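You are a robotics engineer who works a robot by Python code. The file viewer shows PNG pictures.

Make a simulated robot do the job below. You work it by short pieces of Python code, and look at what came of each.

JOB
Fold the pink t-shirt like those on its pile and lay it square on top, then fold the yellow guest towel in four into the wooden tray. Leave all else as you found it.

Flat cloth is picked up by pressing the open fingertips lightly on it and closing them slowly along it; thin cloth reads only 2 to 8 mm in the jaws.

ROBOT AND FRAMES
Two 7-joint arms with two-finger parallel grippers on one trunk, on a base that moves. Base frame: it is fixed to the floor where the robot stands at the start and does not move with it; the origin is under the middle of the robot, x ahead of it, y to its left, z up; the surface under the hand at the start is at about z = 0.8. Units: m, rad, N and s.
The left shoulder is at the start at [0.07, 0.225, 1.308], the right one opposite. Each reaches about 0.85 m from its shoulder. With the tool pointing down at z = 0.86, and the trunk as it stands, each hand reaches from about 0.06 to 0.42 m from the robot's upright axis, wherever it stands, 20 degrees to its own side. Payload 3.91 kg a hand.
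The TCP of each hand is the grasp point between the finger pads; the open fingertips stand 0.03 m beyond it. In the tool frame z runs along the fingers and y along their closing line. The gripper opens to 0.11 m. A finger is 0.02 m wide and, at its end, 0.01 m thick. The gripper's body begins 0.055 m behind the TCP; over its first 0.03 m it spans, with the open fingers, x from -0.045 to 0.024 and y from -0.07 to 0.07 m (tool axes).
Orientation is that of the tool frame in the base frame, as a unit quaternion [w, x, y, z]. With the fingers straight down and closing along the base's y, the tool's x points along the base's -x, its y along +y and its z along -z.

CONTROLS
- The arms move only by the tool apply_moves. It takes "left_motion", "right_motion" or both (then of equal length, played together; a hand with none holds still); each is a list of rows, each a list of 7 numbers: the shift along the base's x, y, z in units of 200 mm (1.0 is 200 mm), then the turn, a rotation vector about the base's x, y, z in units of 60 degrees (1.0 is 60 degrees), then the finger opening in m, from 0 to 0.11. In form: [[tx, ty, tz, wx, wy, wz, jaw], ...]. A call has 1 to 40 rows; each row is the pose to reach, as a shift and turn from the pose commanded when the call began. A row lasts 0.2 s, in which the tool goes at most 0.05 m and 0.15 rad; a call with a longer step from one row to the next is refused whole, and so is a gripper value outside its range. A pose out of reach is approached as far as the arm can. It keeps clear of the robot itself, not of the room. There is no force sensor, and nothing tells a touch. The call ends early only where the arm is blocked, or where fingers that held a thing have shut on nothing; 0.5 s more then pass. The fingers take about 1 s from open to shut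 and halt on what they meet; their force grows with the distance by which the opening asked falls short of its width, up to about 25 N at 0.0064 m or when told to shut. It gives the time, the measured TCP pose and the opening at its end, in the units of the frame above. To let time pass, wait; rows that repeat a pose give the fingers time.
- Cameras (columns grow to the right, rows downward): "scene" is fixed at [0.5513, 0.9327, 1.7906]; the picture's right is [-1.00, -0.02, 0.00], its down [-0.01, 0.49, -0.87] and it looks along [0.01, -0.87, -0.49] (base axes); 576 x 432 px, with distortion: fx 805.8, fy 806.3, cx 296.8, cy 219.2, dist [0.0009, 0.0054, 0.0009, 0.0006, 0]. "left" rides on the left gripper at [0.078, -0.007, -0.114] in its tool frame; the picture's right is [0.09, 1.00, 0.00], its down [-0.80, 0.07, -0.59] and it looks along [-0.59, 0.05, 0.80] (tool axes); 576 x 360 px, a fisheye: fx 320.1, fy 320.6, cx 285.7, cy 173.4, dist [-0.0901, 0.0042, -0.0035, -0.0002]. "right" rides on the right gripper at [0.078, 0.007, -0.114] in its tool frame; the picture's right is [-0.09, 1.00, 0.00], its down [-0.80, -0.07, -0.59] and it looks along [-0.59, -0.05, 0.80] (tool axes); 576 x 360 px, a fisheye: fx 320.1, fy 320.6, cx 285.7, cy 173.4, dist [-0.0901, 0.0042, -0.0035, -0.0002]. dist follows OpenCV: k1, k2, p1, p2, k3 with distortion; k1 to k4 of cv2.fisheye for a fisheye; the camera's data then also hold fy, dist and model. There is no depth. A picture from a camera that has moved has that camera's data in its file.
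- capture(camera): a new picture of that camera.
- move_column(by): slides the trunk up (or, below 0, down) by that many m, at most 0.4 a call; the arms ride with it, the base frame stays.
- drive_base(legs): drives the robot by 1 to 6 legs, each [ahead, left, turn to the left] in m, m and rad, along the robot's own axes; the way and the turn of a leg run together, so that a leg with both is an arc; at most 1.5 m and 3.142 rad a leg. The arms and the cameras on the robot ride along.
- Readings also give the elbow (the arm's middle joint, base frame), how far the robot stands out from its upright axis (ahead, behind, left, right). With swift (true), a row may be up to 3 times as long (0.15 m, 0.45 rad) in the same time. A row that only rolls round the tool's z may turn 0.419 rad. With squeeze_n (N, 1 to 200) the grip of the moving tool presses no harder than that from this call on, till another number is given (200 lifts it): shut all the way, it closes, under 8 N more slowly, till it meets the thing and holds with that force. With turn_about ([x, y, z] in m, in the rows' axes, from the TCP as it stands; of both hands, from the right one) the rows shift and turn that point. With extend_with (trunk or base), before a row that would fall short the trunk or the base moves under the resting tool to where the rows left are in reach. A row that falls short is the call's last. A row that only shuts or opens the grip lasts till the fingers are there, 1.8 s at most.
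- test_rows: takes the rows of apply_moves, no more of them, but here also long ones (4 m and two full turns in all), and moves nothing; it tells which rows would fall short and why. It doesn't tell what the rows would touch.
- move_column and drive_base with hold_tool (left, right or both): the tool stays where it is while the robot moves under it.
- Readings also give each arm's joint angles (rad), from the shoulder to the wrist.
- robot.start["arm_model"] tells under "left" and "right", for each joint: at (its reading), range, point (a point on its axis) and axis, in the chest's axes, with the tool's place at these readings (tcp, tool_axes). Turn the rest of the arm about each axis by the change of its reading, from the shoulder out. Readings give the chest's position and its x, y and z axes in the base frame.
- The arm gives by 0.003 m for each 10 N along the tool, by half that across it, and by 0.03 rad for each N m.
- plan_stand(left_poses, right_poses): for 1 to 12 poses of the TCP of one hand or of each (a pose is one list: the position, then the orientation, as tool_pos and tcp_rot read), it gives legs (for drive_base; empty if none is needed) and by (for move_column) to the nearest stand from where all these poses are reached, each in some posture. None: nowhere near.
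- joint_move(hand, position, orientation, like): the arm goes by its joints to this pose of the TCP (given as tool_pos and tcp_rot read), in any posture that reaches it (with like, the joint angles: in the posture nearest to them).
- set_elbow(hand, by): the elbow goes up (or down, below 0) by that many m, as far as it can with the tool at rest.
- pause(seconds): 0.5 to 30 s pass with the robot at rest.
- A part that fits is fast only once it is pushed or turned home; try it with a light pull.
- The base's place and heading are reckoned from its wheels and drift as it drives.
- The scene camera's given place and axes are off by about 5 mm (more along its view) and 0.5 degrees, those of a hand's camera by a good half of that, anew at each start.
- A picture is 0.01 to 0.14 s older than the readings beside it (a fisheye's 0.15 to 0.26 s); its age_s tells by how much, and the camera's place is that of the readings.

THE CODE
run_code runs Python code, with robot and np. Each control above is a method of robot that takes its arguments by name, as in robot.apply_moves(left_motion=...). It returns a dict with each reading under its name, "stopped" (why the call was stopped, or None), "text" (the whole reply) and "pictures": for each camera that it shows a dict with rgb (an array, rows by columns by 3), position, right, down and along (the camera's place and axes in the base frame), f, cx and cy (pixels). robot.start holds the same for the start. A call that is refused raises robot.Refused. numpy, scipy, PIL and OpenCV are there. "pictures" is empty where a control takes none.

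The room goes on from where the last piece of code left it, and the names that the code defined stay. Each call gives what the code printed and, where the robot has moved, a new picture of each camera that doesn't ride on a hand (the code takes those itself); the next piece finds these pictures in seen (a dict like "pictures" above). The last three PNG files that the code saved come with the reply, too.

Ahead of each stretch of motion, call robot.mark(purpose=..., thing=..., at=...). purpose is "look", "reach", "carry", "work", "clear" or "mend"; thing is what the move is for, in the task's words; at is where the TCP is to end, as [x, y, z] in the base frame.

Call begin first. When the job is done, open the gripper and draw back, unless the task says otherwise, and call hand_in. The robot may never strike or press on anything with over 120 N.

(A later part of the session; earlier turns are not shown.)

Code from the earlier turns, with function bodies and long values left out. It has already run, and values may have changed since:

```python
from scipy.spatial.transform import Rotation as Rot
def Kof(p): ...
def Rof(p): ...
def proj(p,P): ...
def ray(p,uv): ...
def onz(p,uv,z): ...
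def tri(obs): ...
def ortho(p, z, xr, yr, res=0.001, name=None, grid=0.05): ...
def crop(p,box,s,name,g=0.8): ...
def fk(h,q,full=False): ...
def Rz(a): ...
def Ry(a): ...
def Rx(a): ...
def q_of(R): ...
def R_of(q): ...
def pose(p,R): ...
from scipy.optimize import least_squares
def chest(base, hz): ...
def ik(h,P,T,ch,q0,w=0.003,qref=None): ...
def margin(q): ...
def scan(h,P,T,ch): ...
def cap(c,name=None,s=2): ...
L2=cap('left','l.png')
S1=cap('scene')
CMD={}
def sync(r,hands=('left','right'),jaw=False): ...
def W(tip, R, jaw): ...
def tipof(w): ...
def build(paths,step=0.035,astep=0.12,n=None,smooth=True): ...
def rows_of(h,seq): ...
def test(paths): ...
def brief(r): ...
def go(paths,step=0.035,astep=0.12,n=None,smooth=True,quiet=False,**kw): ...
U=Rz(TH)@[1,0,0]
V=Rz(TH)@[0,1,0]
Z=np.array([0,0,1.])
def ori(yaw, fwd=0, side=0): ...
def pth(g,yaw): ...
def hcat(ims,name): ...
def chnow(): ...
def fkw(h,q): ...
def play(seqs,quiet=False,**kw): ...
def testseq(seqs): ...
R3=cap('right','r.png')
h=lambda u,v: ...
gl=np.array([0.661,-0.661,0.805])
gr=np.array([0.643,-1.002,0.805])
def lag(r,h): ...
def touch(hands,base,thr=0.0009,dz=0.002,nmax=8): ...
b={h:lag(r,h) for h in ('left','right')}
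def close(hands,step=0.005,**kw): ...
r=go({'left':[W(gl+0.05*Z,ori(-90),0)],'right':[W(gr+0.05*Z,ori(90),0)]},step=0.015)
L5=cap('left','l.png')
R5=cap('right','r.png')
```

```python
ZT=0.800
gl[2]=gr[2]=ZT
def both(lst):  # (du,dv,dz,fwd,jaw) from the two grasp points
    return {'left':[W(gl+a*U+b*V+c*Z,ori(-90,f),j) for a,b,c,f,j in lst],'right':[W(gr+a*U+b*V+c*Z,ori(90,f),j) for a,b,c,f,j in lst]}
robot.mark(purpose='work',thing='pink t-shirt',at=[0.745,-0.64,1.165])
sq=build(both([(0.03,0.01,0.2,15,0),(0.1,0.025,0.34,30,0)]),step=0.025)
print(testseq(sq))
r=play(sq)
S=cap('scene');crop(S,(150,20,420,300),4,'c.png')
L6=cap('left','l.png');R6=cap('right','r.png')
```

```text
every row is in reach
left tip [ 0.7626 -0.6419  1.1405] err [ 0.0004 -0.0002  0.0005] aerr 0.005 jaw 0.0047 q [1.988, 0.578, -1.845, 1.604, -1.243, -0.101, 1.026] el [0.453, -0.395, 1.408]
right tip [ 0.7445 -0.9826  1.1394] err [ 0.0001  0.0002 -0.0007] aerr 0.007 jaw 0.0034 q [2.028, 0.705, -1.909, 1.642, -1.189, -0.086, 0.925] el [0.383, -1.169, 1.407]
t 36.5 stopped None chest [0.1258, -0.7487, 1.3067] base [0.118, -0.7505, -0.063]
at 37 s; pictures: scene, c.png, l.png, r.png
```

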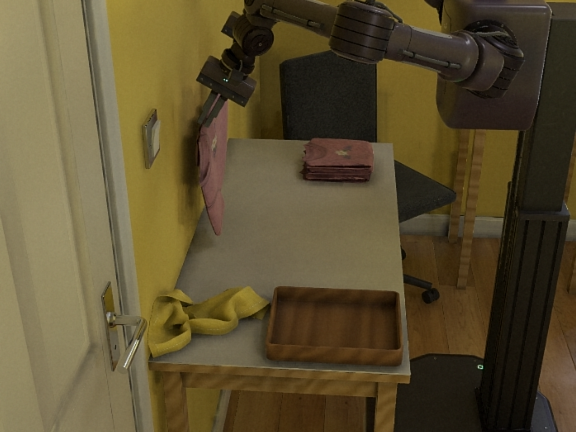

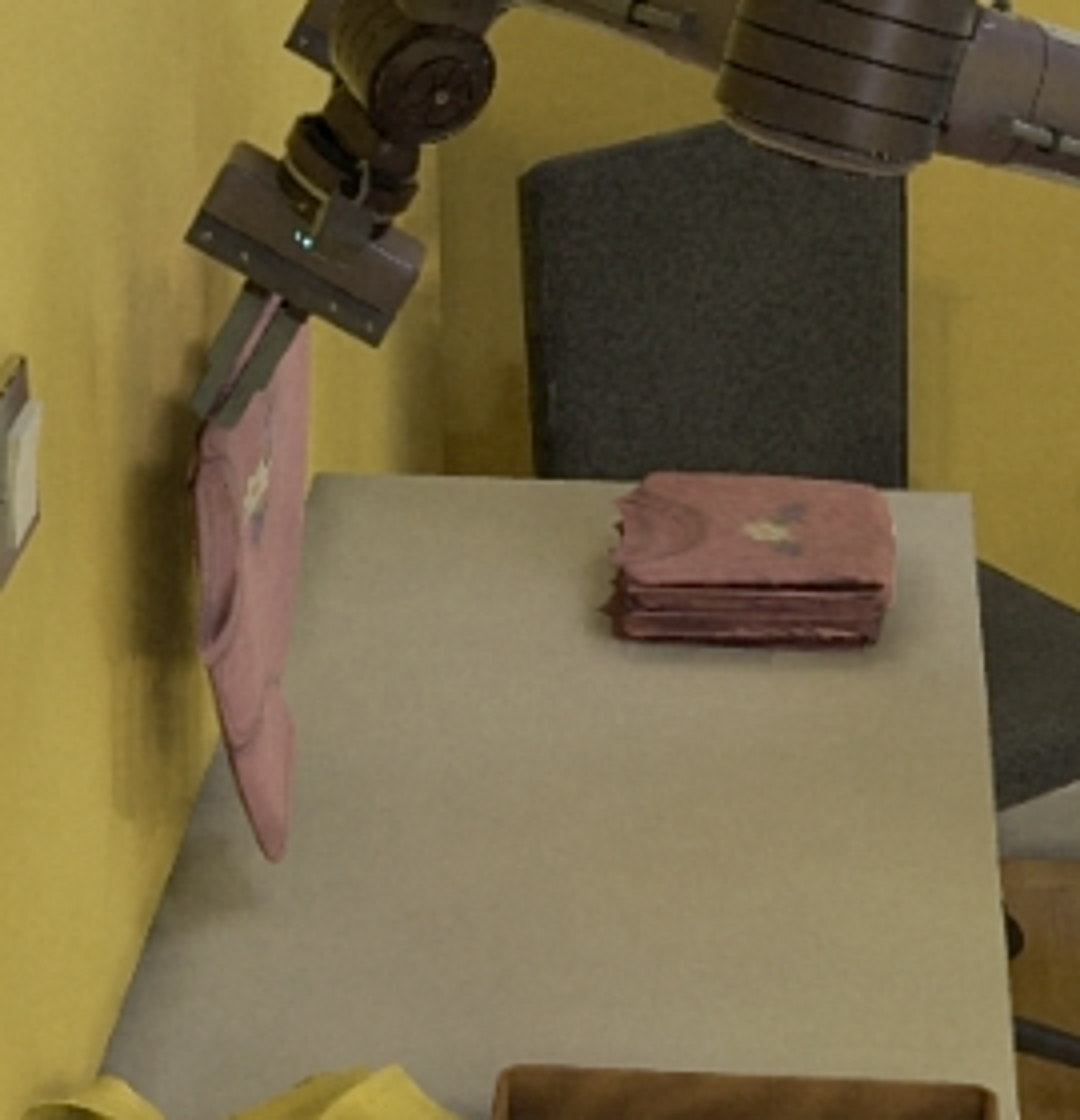

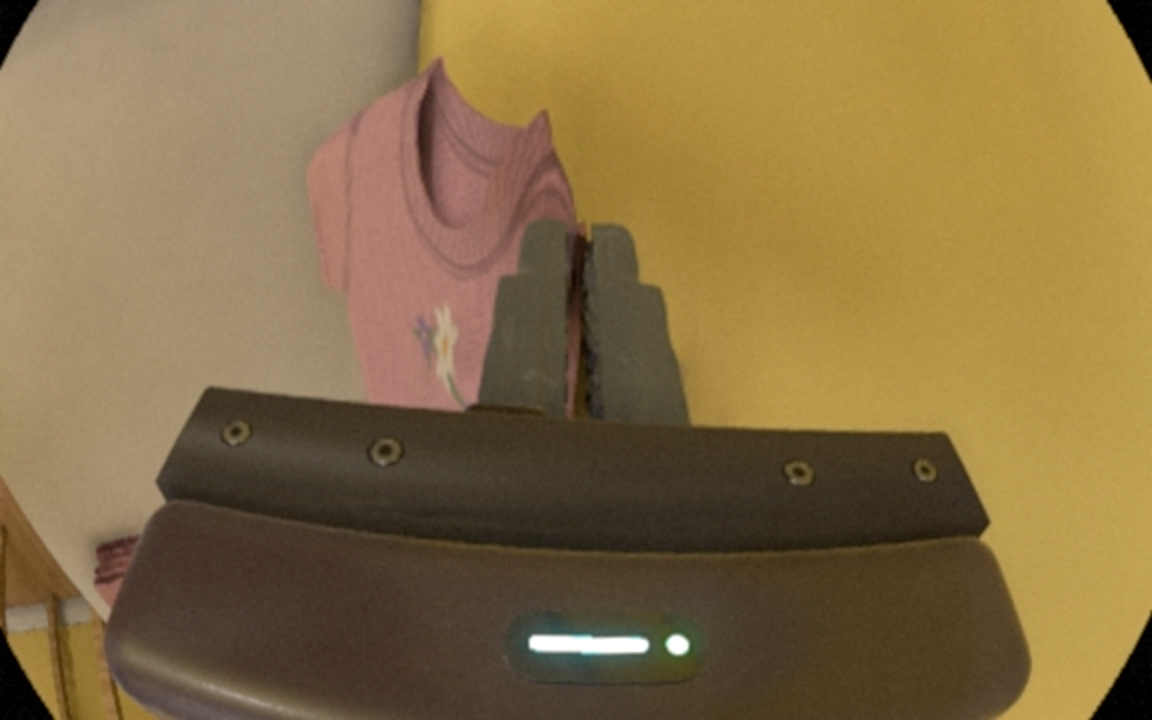

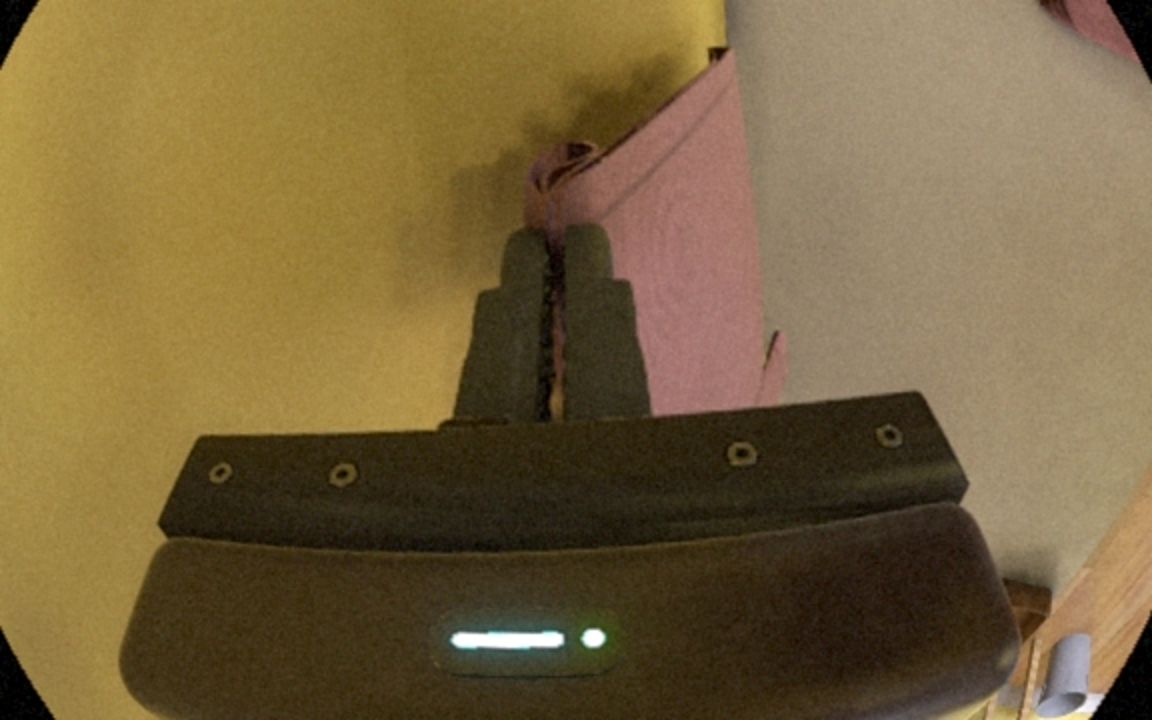

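```python
robot.mark(purpose='work',thing='pink t-shirt',at=[0.40,-0.62,0.845])
full=build(both([(0.08,0.025,0.315,30,0),(0.02,0.025,0.283,30,0),(-0.07,0.025,0.195,30,0),(-0.25,0.025,0.018,30,0)]),step=0.022)
print(testseq(full))
r=go(both([(0.08,0.025,0.315,30,0),(0.02,0.025,0.283,30,0),(-0.07,0.025,0.195,30,0)]),step=0.022)
S=cap('scene');crop(S,(150,60,420,300),4,'c.png')
L6=cap('left','l.png');R6=cap('right','r.png')
```

```text
every row is in reach
left tip [ 0.5914 -0.6325  0.9954] err [-0.0011 -0.0006  0.0004] aerr 0.003 jaw 0.0047 q [1.81, 0.745, -2.007, 2.225, -1.175, -0.543, 1.422] el [0.442, -0.352, 1.353]
right tip [ 0.5733 -0.9726  0.9942] err [-0.0012  0.0004 -0.0008] aerr 0.006 jaw 0.0034 q [1.841, 0.972, -2.063, 2.26, -1.08, -0.545, 1.182] el [0.34, -1.225, 1.346]
t 40.3 stopped None chest [0.1241, -0.7486, 1.3061] base [0.118, -0.7505, -0.063]
at 41 s; pictures: scene, c.png, l.png, r.png
```

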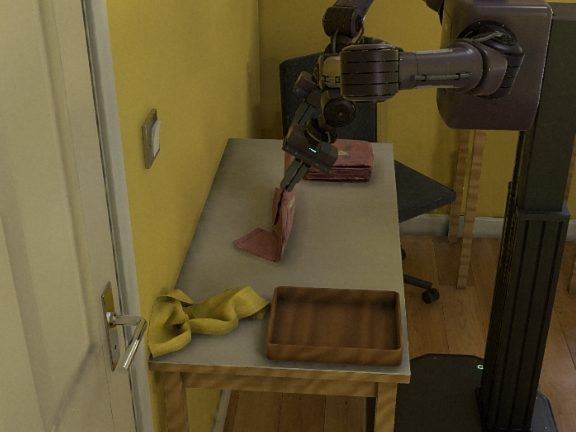

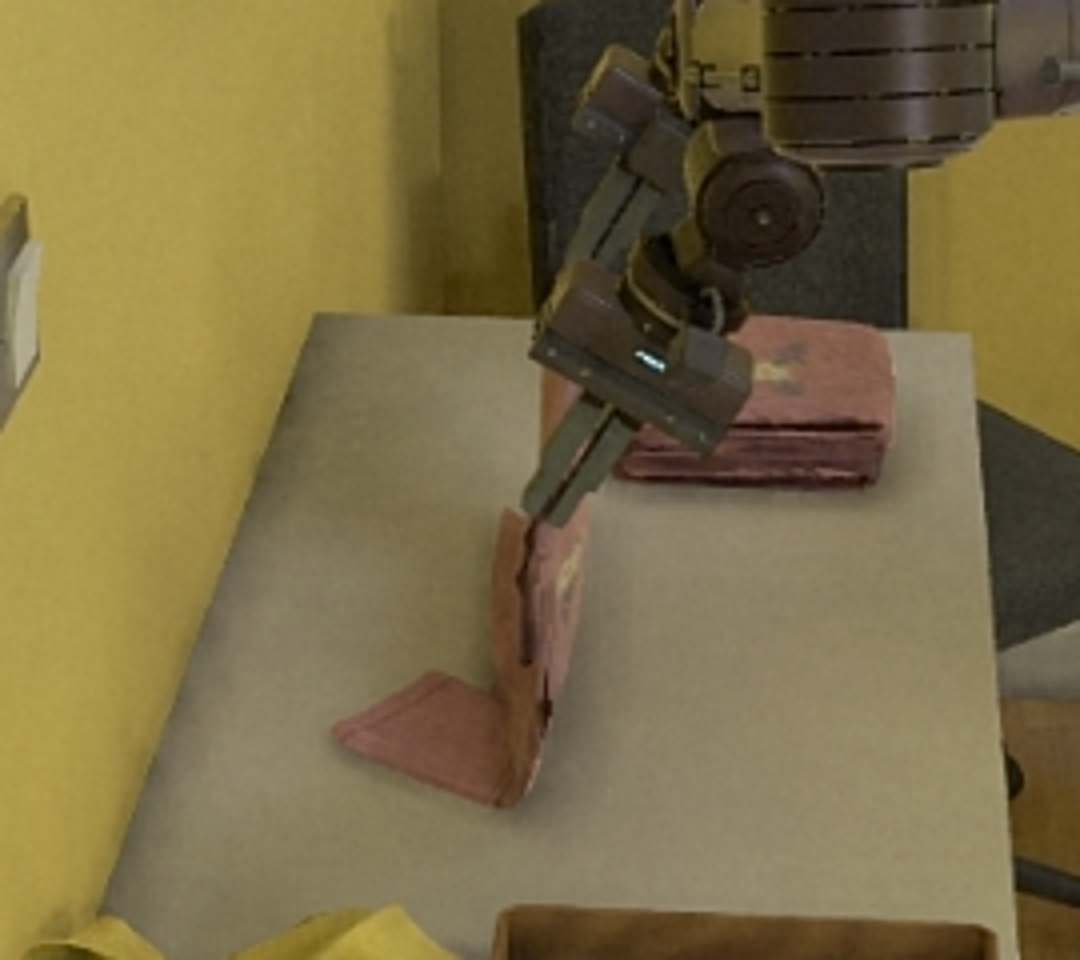

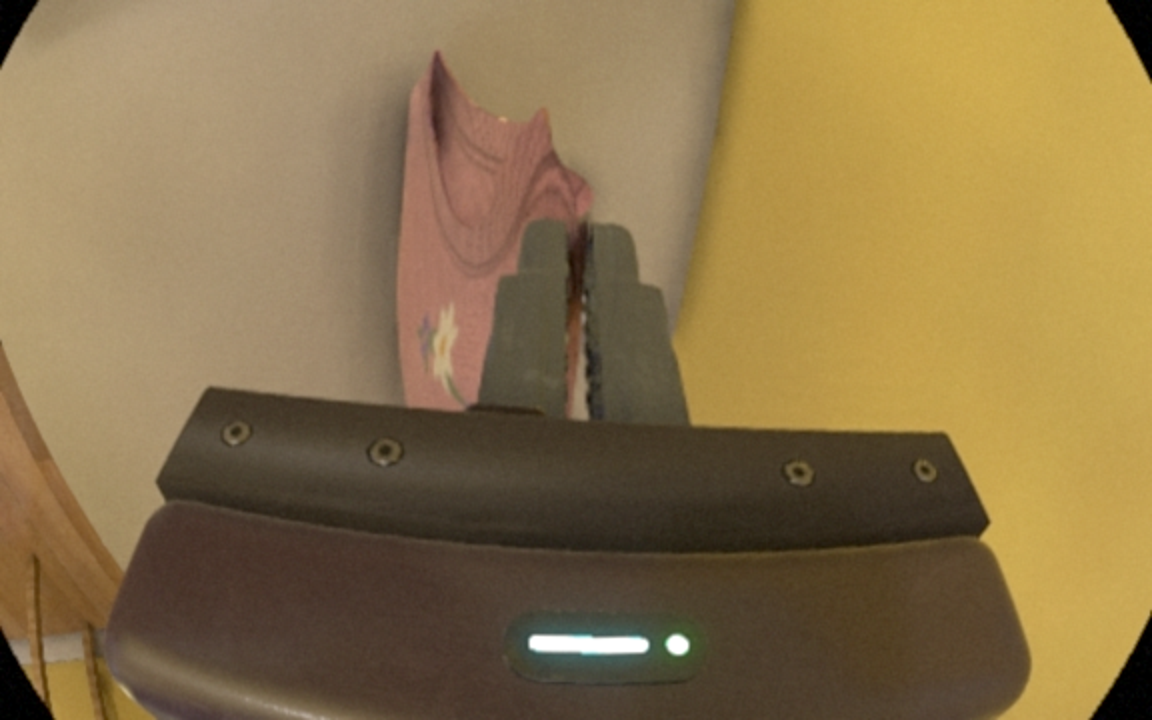

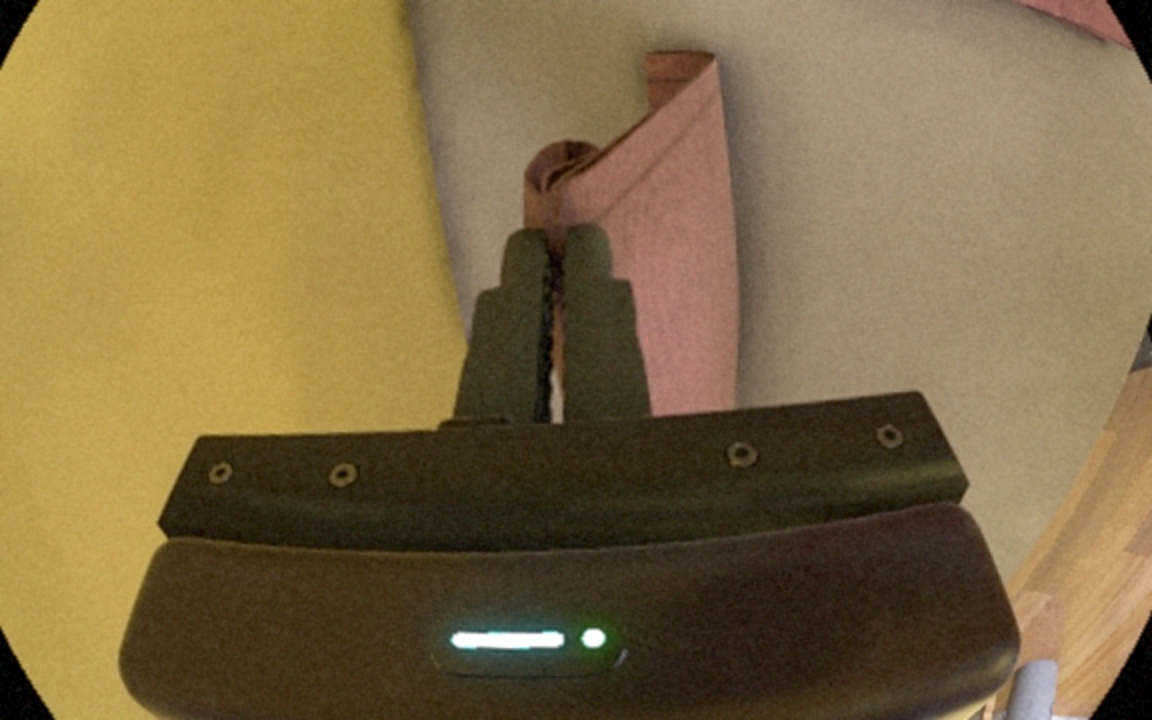

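```python
r=go(both([(-0.155,0.025,0.125,30,0),(-0.255,0.025,0.018,30,0)]),step=0.022)
S=cap('scene');crop(S,(190,120,420,300),5,'c.png')
L6=cap('left','l.png');R6=cap('right','r.png')
```

```text
left tip [ 0.4072 -0.6219  0.8182] err [-0.0006 -0.0006  0.0002] aerr 0.005 jaw 0.0047 q [1.347, 0.456, -2.473, 2.231, -0.777, -1.25, 1.56] el [0.474, -0.423, 1.23]
right tip [ 0.389  -0.9624  0.8176] err [-0.0009 -0.     -0.0004] aerr 0.004 jaw 0.0034 q [1.126, 0.997, -2.576, 2.267, 0.665, -1.091, -0.115] el [0.308, -1.231, 1.217]
t 46.5 stopped None chest [0.1228, -0.7491, 1.3063] base [0.118, -0.7505, -0.063]
at 47 s; pictures: scene, c.png, l.png, r.png
```

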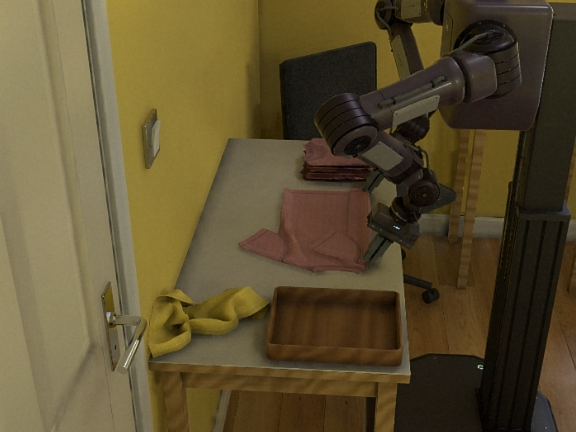

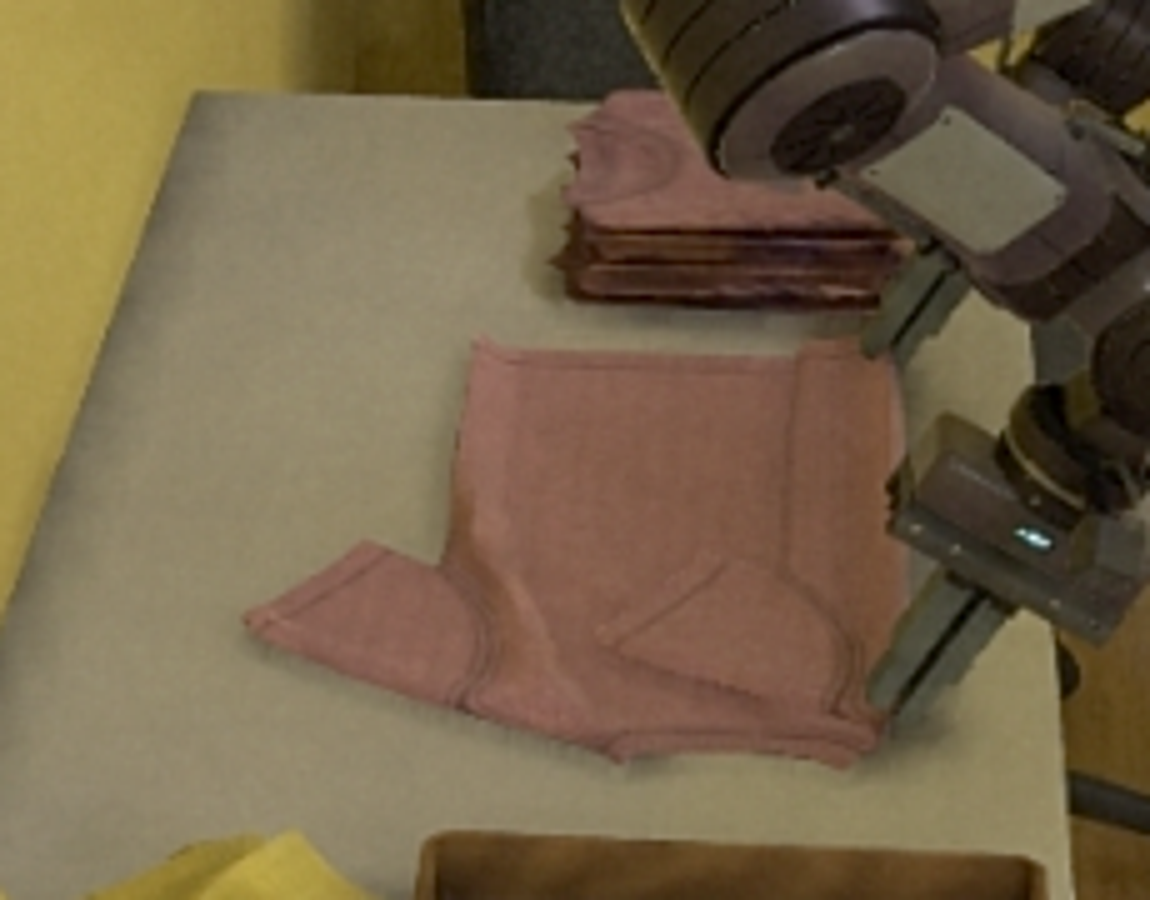

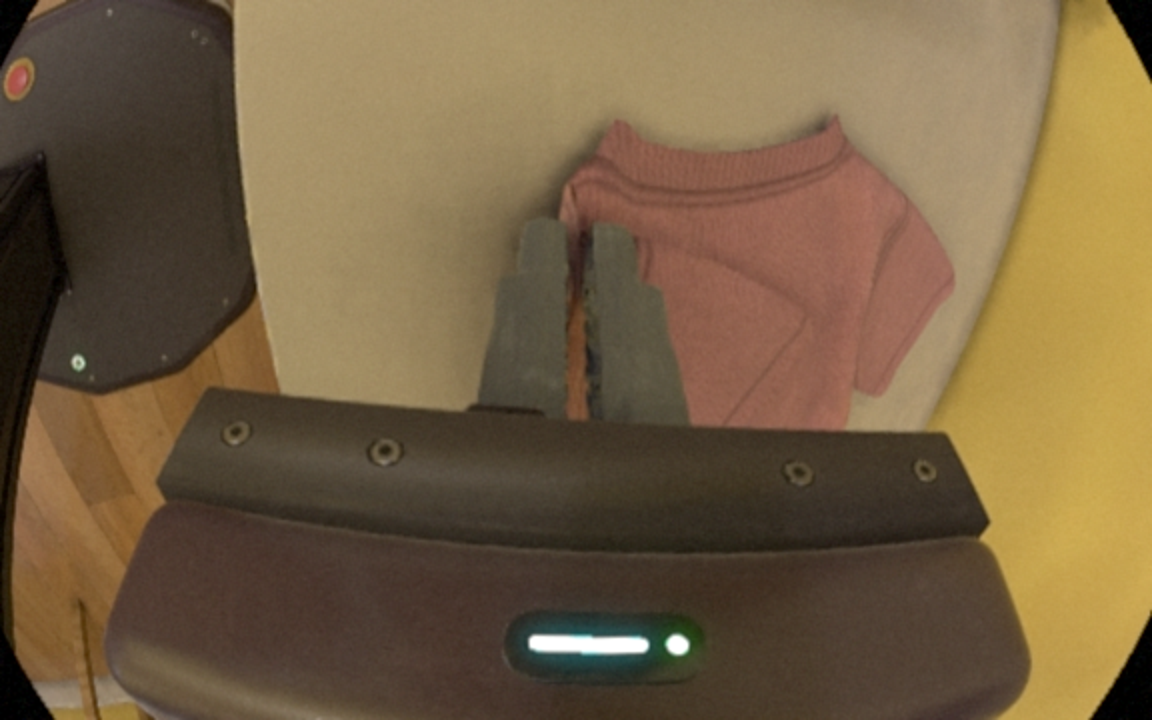

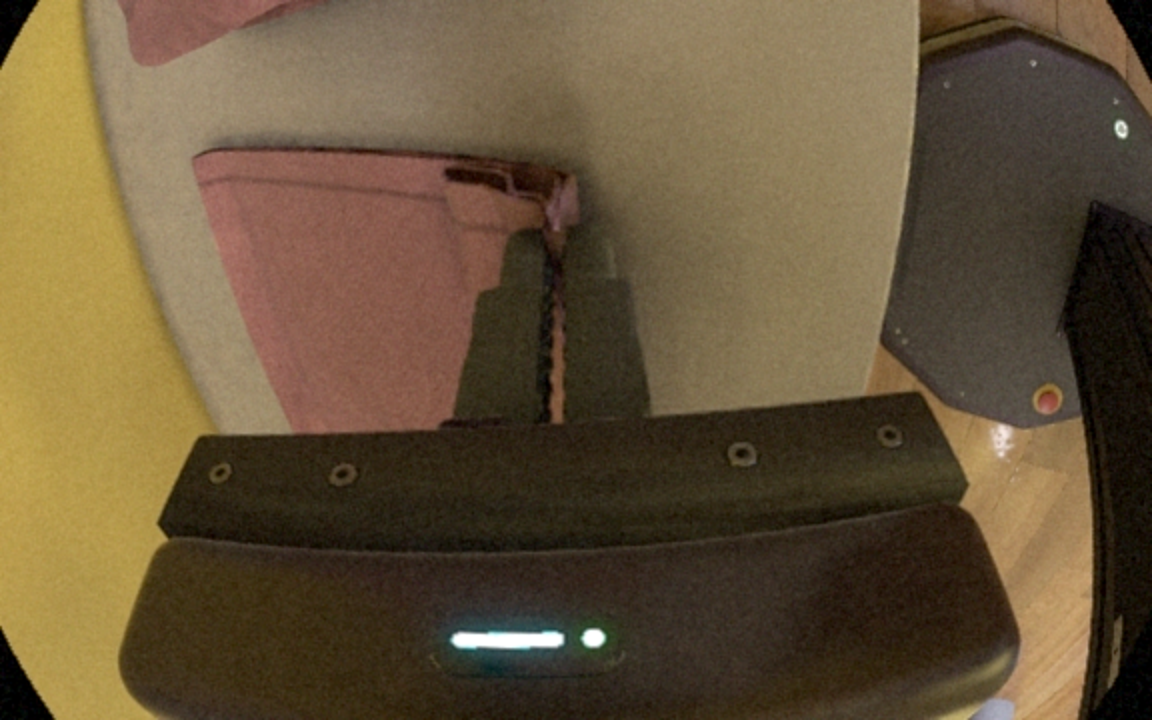

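```python
a=ortho(L6,0.803,(0.36,0.78),(-0.82,-0.54),0.0006,grid=0.05);b=ortho(R6,0.803,(0.36,0.78),(-1.04,-0.76),0.0006,grid=0.05)
hcat([a,b],'o.png')
ortho(S,0.803,(0.33,0.80),(-1.1,-0.5),0.0006,'o2.png')
crop(R6,(85,60,305,220),5,'c.png',0.7)
```

```text
at 47 s; pictures: o.png, o2.png, c.png
```

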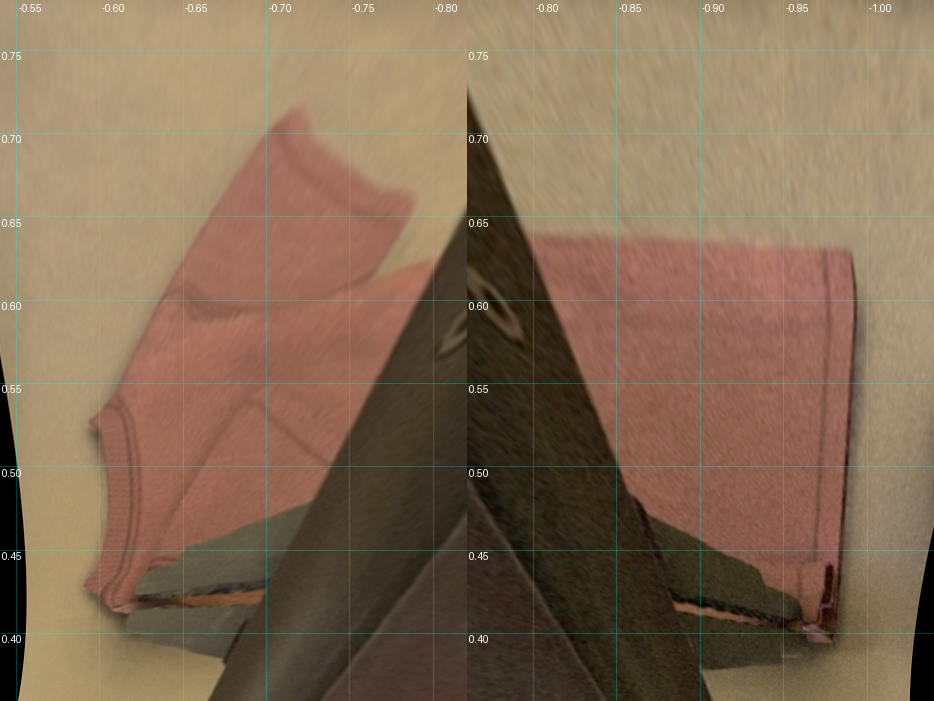

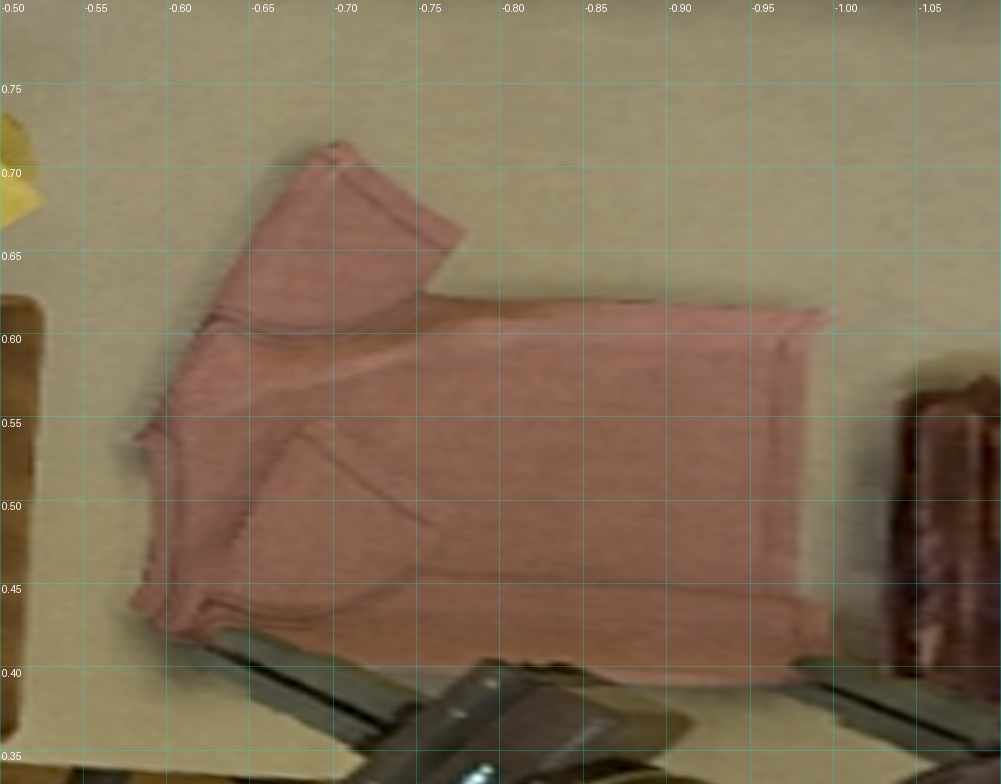

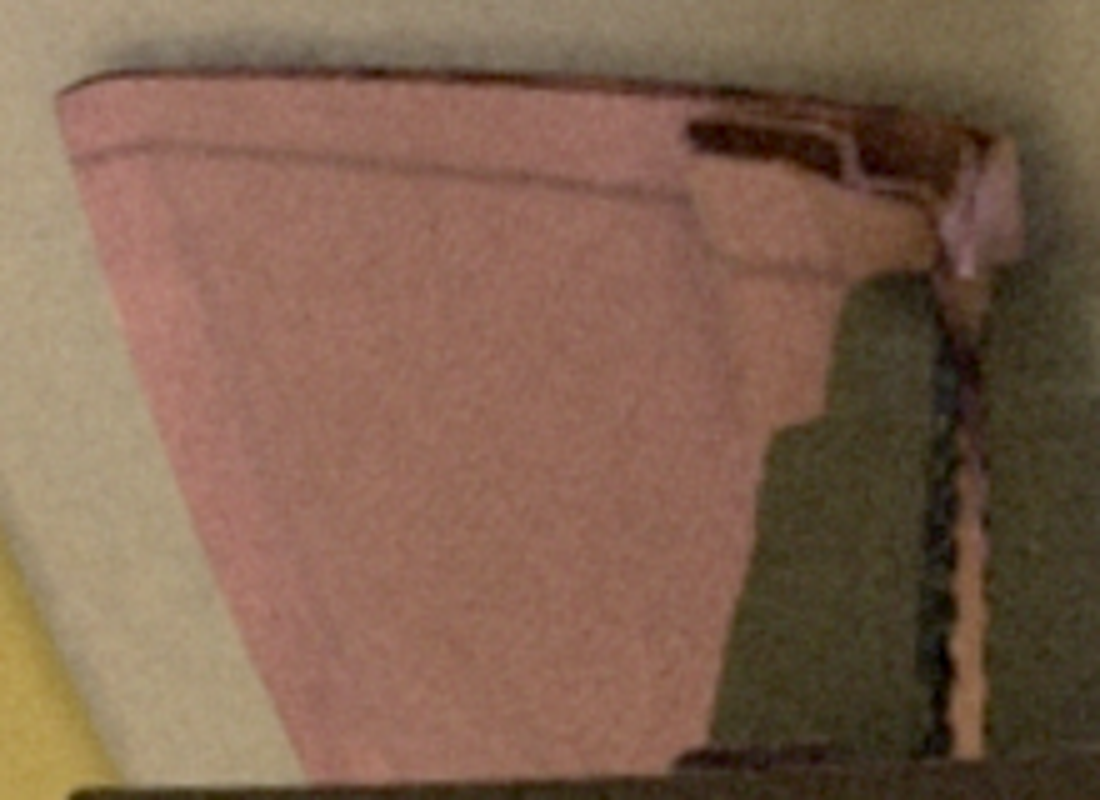

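```python
robot.mark(purpose='clear',thing='pink t-shirt',at=[0.39,-0.62,0.89])
r=go(both([(-0.255,0.025,0.018,30,0.025)]),n=[1],quiet=True)
robot.mark(purpose='reach',thing='pink t-shirt',at=[0.66,-0.70,0.91])
p=both([(-0.275,0.025,0.06,25,0.03)])
p['left']+= [W((0.5,-0.65,0.90),ori(-90,12),0.035),W((0.655,-0.70,0.88),ori(-90),0.035)]
p['right']+=[W((0.47,-0.962,0.89),ori(90,12),0.035),W((0.595,-0.965,0.87),ori(90),0.035)]
sq=build(p,step=[0.02,0.035,0.035]); print(testseq(sq)); r=play(sq)
S=cap('scene');crop(S,(190,120,420,300),5,'c.png')
L7=cap('left','l.png');R7=cap('right','r.png')
```

```text
every row is in reach
left tip [ 0.656  -0.7009  0.8788] err [ 0.0012 -0.0007 -0.0012] aerr 0.008 jaw 0.0344 q [1.456, 0.297, -1.841, 1.251, -1.241, -0.007, 0.972] el [0.497, -0.476, 1.268]
right tip [ 0.5957 -0.9655  0.8688] err [ 0.0007 -0.0005 -0.0012] aerr 0.002 jaw 0.0334 q [1.321, 0.682, -1.677, 1.546, -1.297, -0.194, 0.843] el [0.402, -1.165, 1.244]
t 51.2 stopped None chest [0.1262, -0.749, 1.3066] base [0.118, -0.7505, -0.063]
at 51 s; pictures: scene, c.png, l.png, r.png
```

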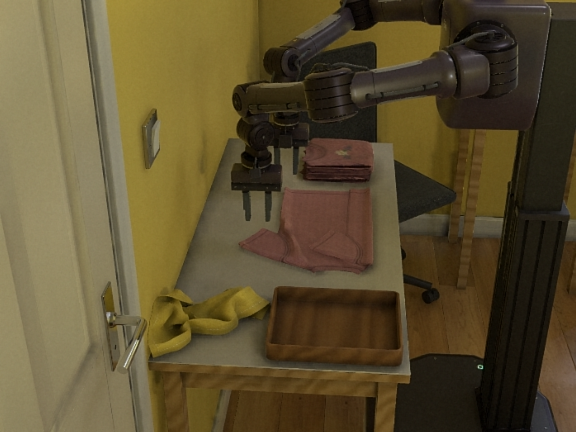

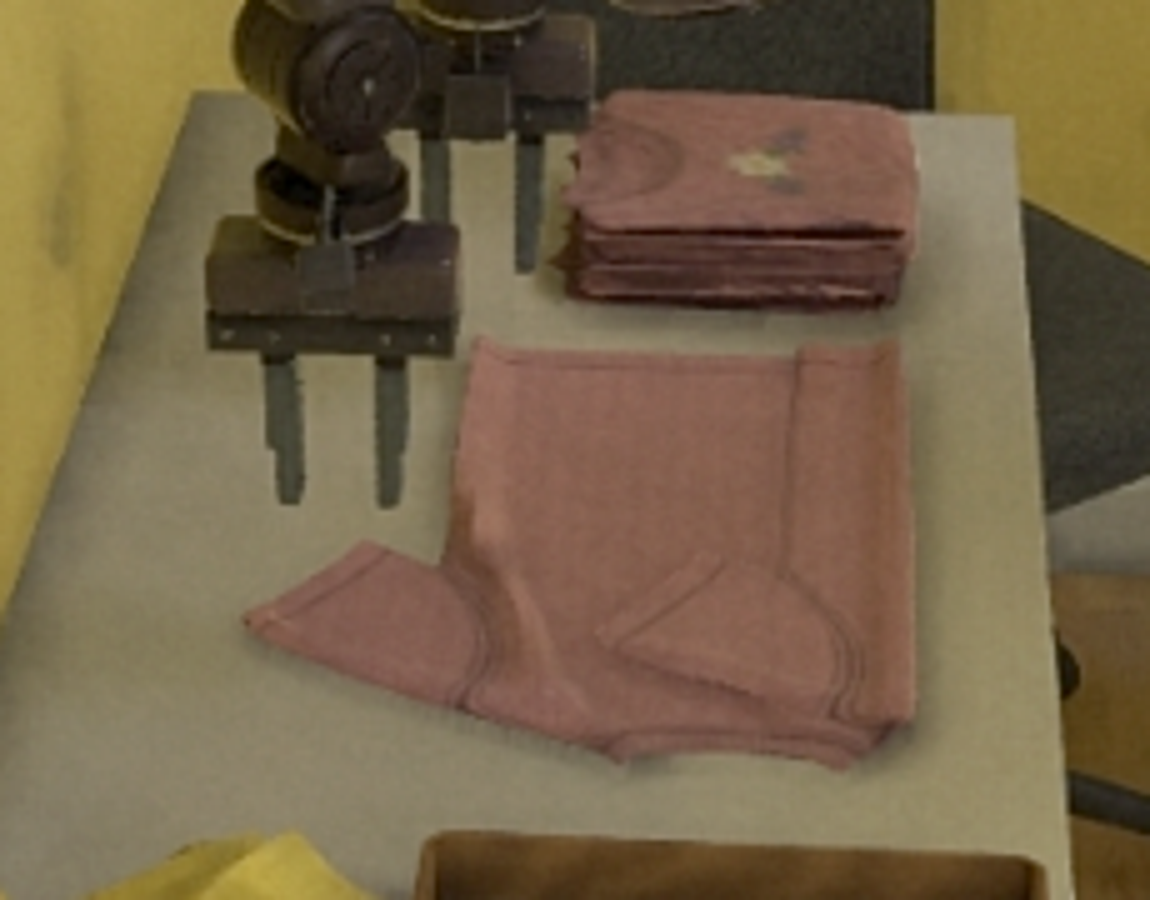

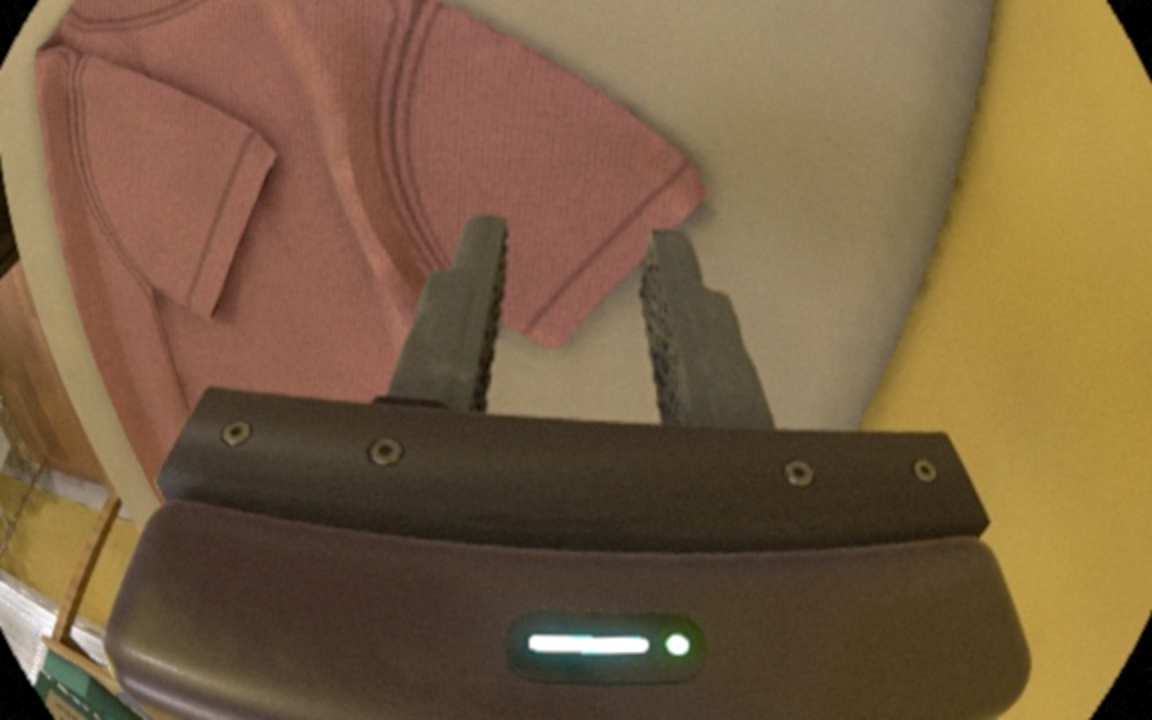

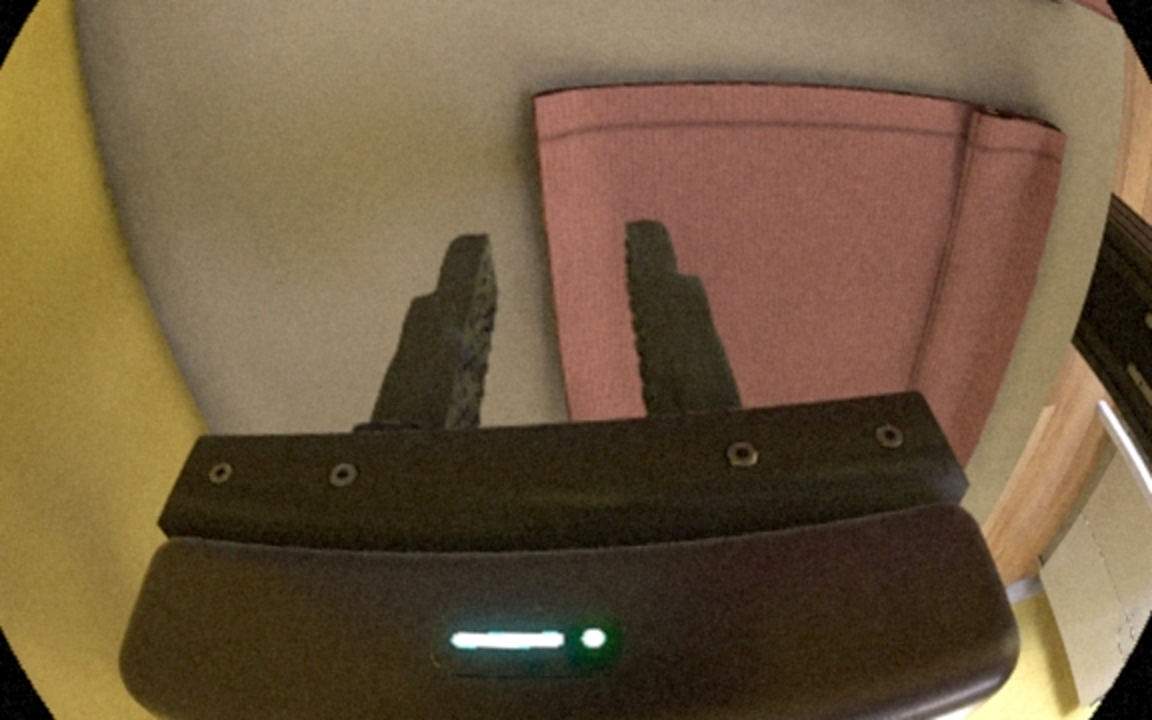

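```python
a=ortho(L7,0.803,(0.36,0.78),(-0.84,-0.56),0.0005,grid=0.02);b=ortho(R7,0.803,(0.36,0.78),(-1.04,-0.76),0.0005,grid=0.02)
hcat([a,b],'o.png')
```

```text
at 51 s; pictures: o.png
```

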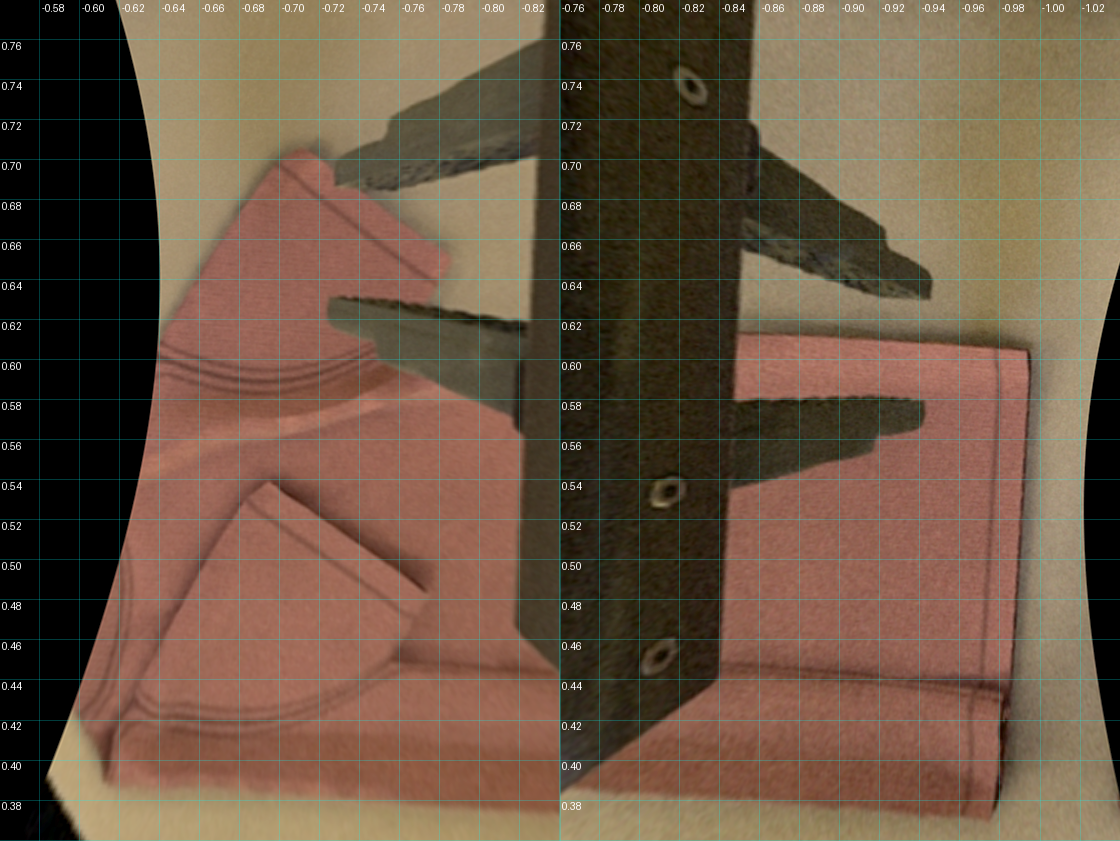

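```python
c5=lambda u,v:(185+u/5-.4,175+v/5-.4)
zz=0.802
P3=np.vstack([onz(L2,[h(449,69),h(664,86),h(538,287),h(166,243),h(926,300)],zz),onz(R3,[h(869,88),h(344,121)],zz)])
UV=np.array([c5(648,465),c5(420,459),c5(553,328),c5(1055,367),c5(52,323),c5(871,70),c5(314,46)])
print(np.round(P3,4))
def adj(p,x):
    q=dict(p); R=Rot.from_rotvec(x[:3]).as_matrix()
    for k in ('right','down','along'): q[k]=R@p[k]
    q['position']=p['position']+x[3:]; return q
s=least_squares(lambda x:np.r_[((proj(adj(S1,x),P3)-UV)/0.7).ravel(),x[:3]/0.009,x[3:]/0.006],np.zeros(6)); XS=s.x
print(np.round(XS,4),np.round(proj(adj(S1,XS),P3)-UV,1))
def scene(): return adj(robot.capture(camera='scene')['pictures']['scene'],XS)
Sc=adj(S,XS); c5b=lambda u,v:(190+u/5-.4,120+v/5-.4)
print('hem far',tri([(R7,h(533,96)),(R6,h(192,158)),(Sc,c5b(476,338))]))
print('hem near',tri([(R7,h(1066,135)),(Sc,c5b(899,343))]))
print('shoulder near',tri([(L7,h(37,52)),(Sc,c5b(914,722))]))
print('sleeve tip',tri([(L7,h(704,190)),(Sc,c5b(243,620))]))
print('collar',onz(Sc,[c5b(848,770),c5b(622,763)],0.803),onz(L6,[h(618,120),h(836,115)],0.803))
ortho(Sc,0.806,(0.33,0.80),(-1.1,-0.5),0.0006,'o2.png')
```

```text
[[ 0.5292 -0.6119  0.802 ]
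 [ 0.629  -0.6184  0.802 ]
 [ 0.5716 -0.7307  0.802 ]
 [ 0.34   -0.6984  0.802 ]
 [ 0.8074 -0.7268  0.802 ]
 [ 0.4099 -1.0103  0.802 ]
 [ 0.7081 -1.0281  0.802 ]]
[-0.0032  0.0062  0.0014 -0.0036 -0.0118 -0.008 ] [[-0.6  0. ]
 [ 0.9 -1. ]
 [ 0.5  0.2]
 [-1.3  0.8]
 [ 1.7  0.7]
 [-1.  -0.6]
 [-0.1 -0.2]]
hem far (array([ 0.6050201 , -0.99417281,  0.81097369]), [0.0017, 0.0017, 0.0011])
hem near (array([ 0.38244902, -0.97934517,  0.81663573]), [0.0013, 0.0013])
shoulder near (array([ 0.39795992, -0.61438262,  0.81095074]), [0.0014, 0.0014])
sleeve tip (array([ 0.7062768 , -0.70934555,  0.80355016]), [0.0008, 0.0008])
collar [[ 0.42774318 -0.58838382  0.803     ]
 [ 0.52832142 -0.59142498  0.803     ]] [[ 0.42939194 -0.5902151   0.803     ]
 [ 0.52746145 -0.59349379  0.803     ]]
at 51 s; pictures: o2.png
```

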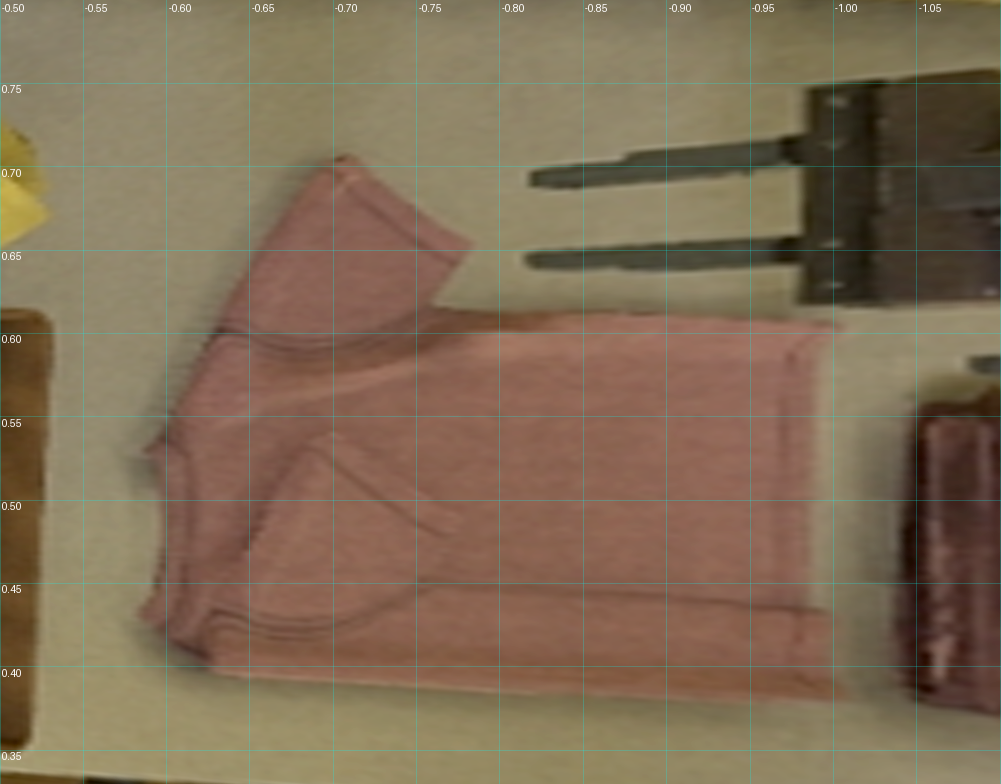

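```python
def sweep(specs,step=0.005,**kw):
    # close with one finger standing still; specs: hand -> unit vector the closing finger travels along (or 0)
    j0=max(CMD[h][2] for h in specs); n=int(np.floor(j0/step+1e-6)); out={}
    for h,d in specs.items():
        p,R,j=CMD[h]; out[h]=[(p+np.array(d)*min(j*(i+1)/n,j-0.004)/2,R,j*(1-(i+1)/n)) for i in range(n)]
    return play(out,**kw)
gl=np.array([0.693,-0.710,0.8005]); gr=np.array([0.600,-0.972,0.802])
robot.mark(purpose='reach',thing='pink t-shirt',at=[0.693,-0.71,0.83])
r=go({'left':[W(gl+0.025*Z,ori(-90,-3),0.042),W(gl,ori(-90,-3),0.042)],'right':[W(gr+0.025*Z,ori(90),0.042),W(gr,ori(90),0.042)]},step=[0.03,0.01])
L8=cap('left','l.png');R8=cap('right','r.png')
```

```text
left tip [ 0.6949 -0.7107  0.8015] err [ 0.0019 -0.0008  0.001 ] aerr 0.004 jaw 0.0423 q [1.295, -0.016, -1.963, 0.609, -1.157, 0.175, 0.712] el [0.487, -0.568, 1.218]
right tip [ 0.5999 -0.9721  0.8022] err [-0.0001  0.      0.0002] aerr 0.003 jaw 0.0423 q [1.211, 0.62, -1.723, 1.37, -1.155, -0.218, 0.723] el [0.404, -1.149, 1.214]
t 52.7 stopped None chest [0.1245, -0.7489, 1.3069] base [0.118, -0.7505, -0.063]
at 53 s; pictures: scene, l.png, r.png
```

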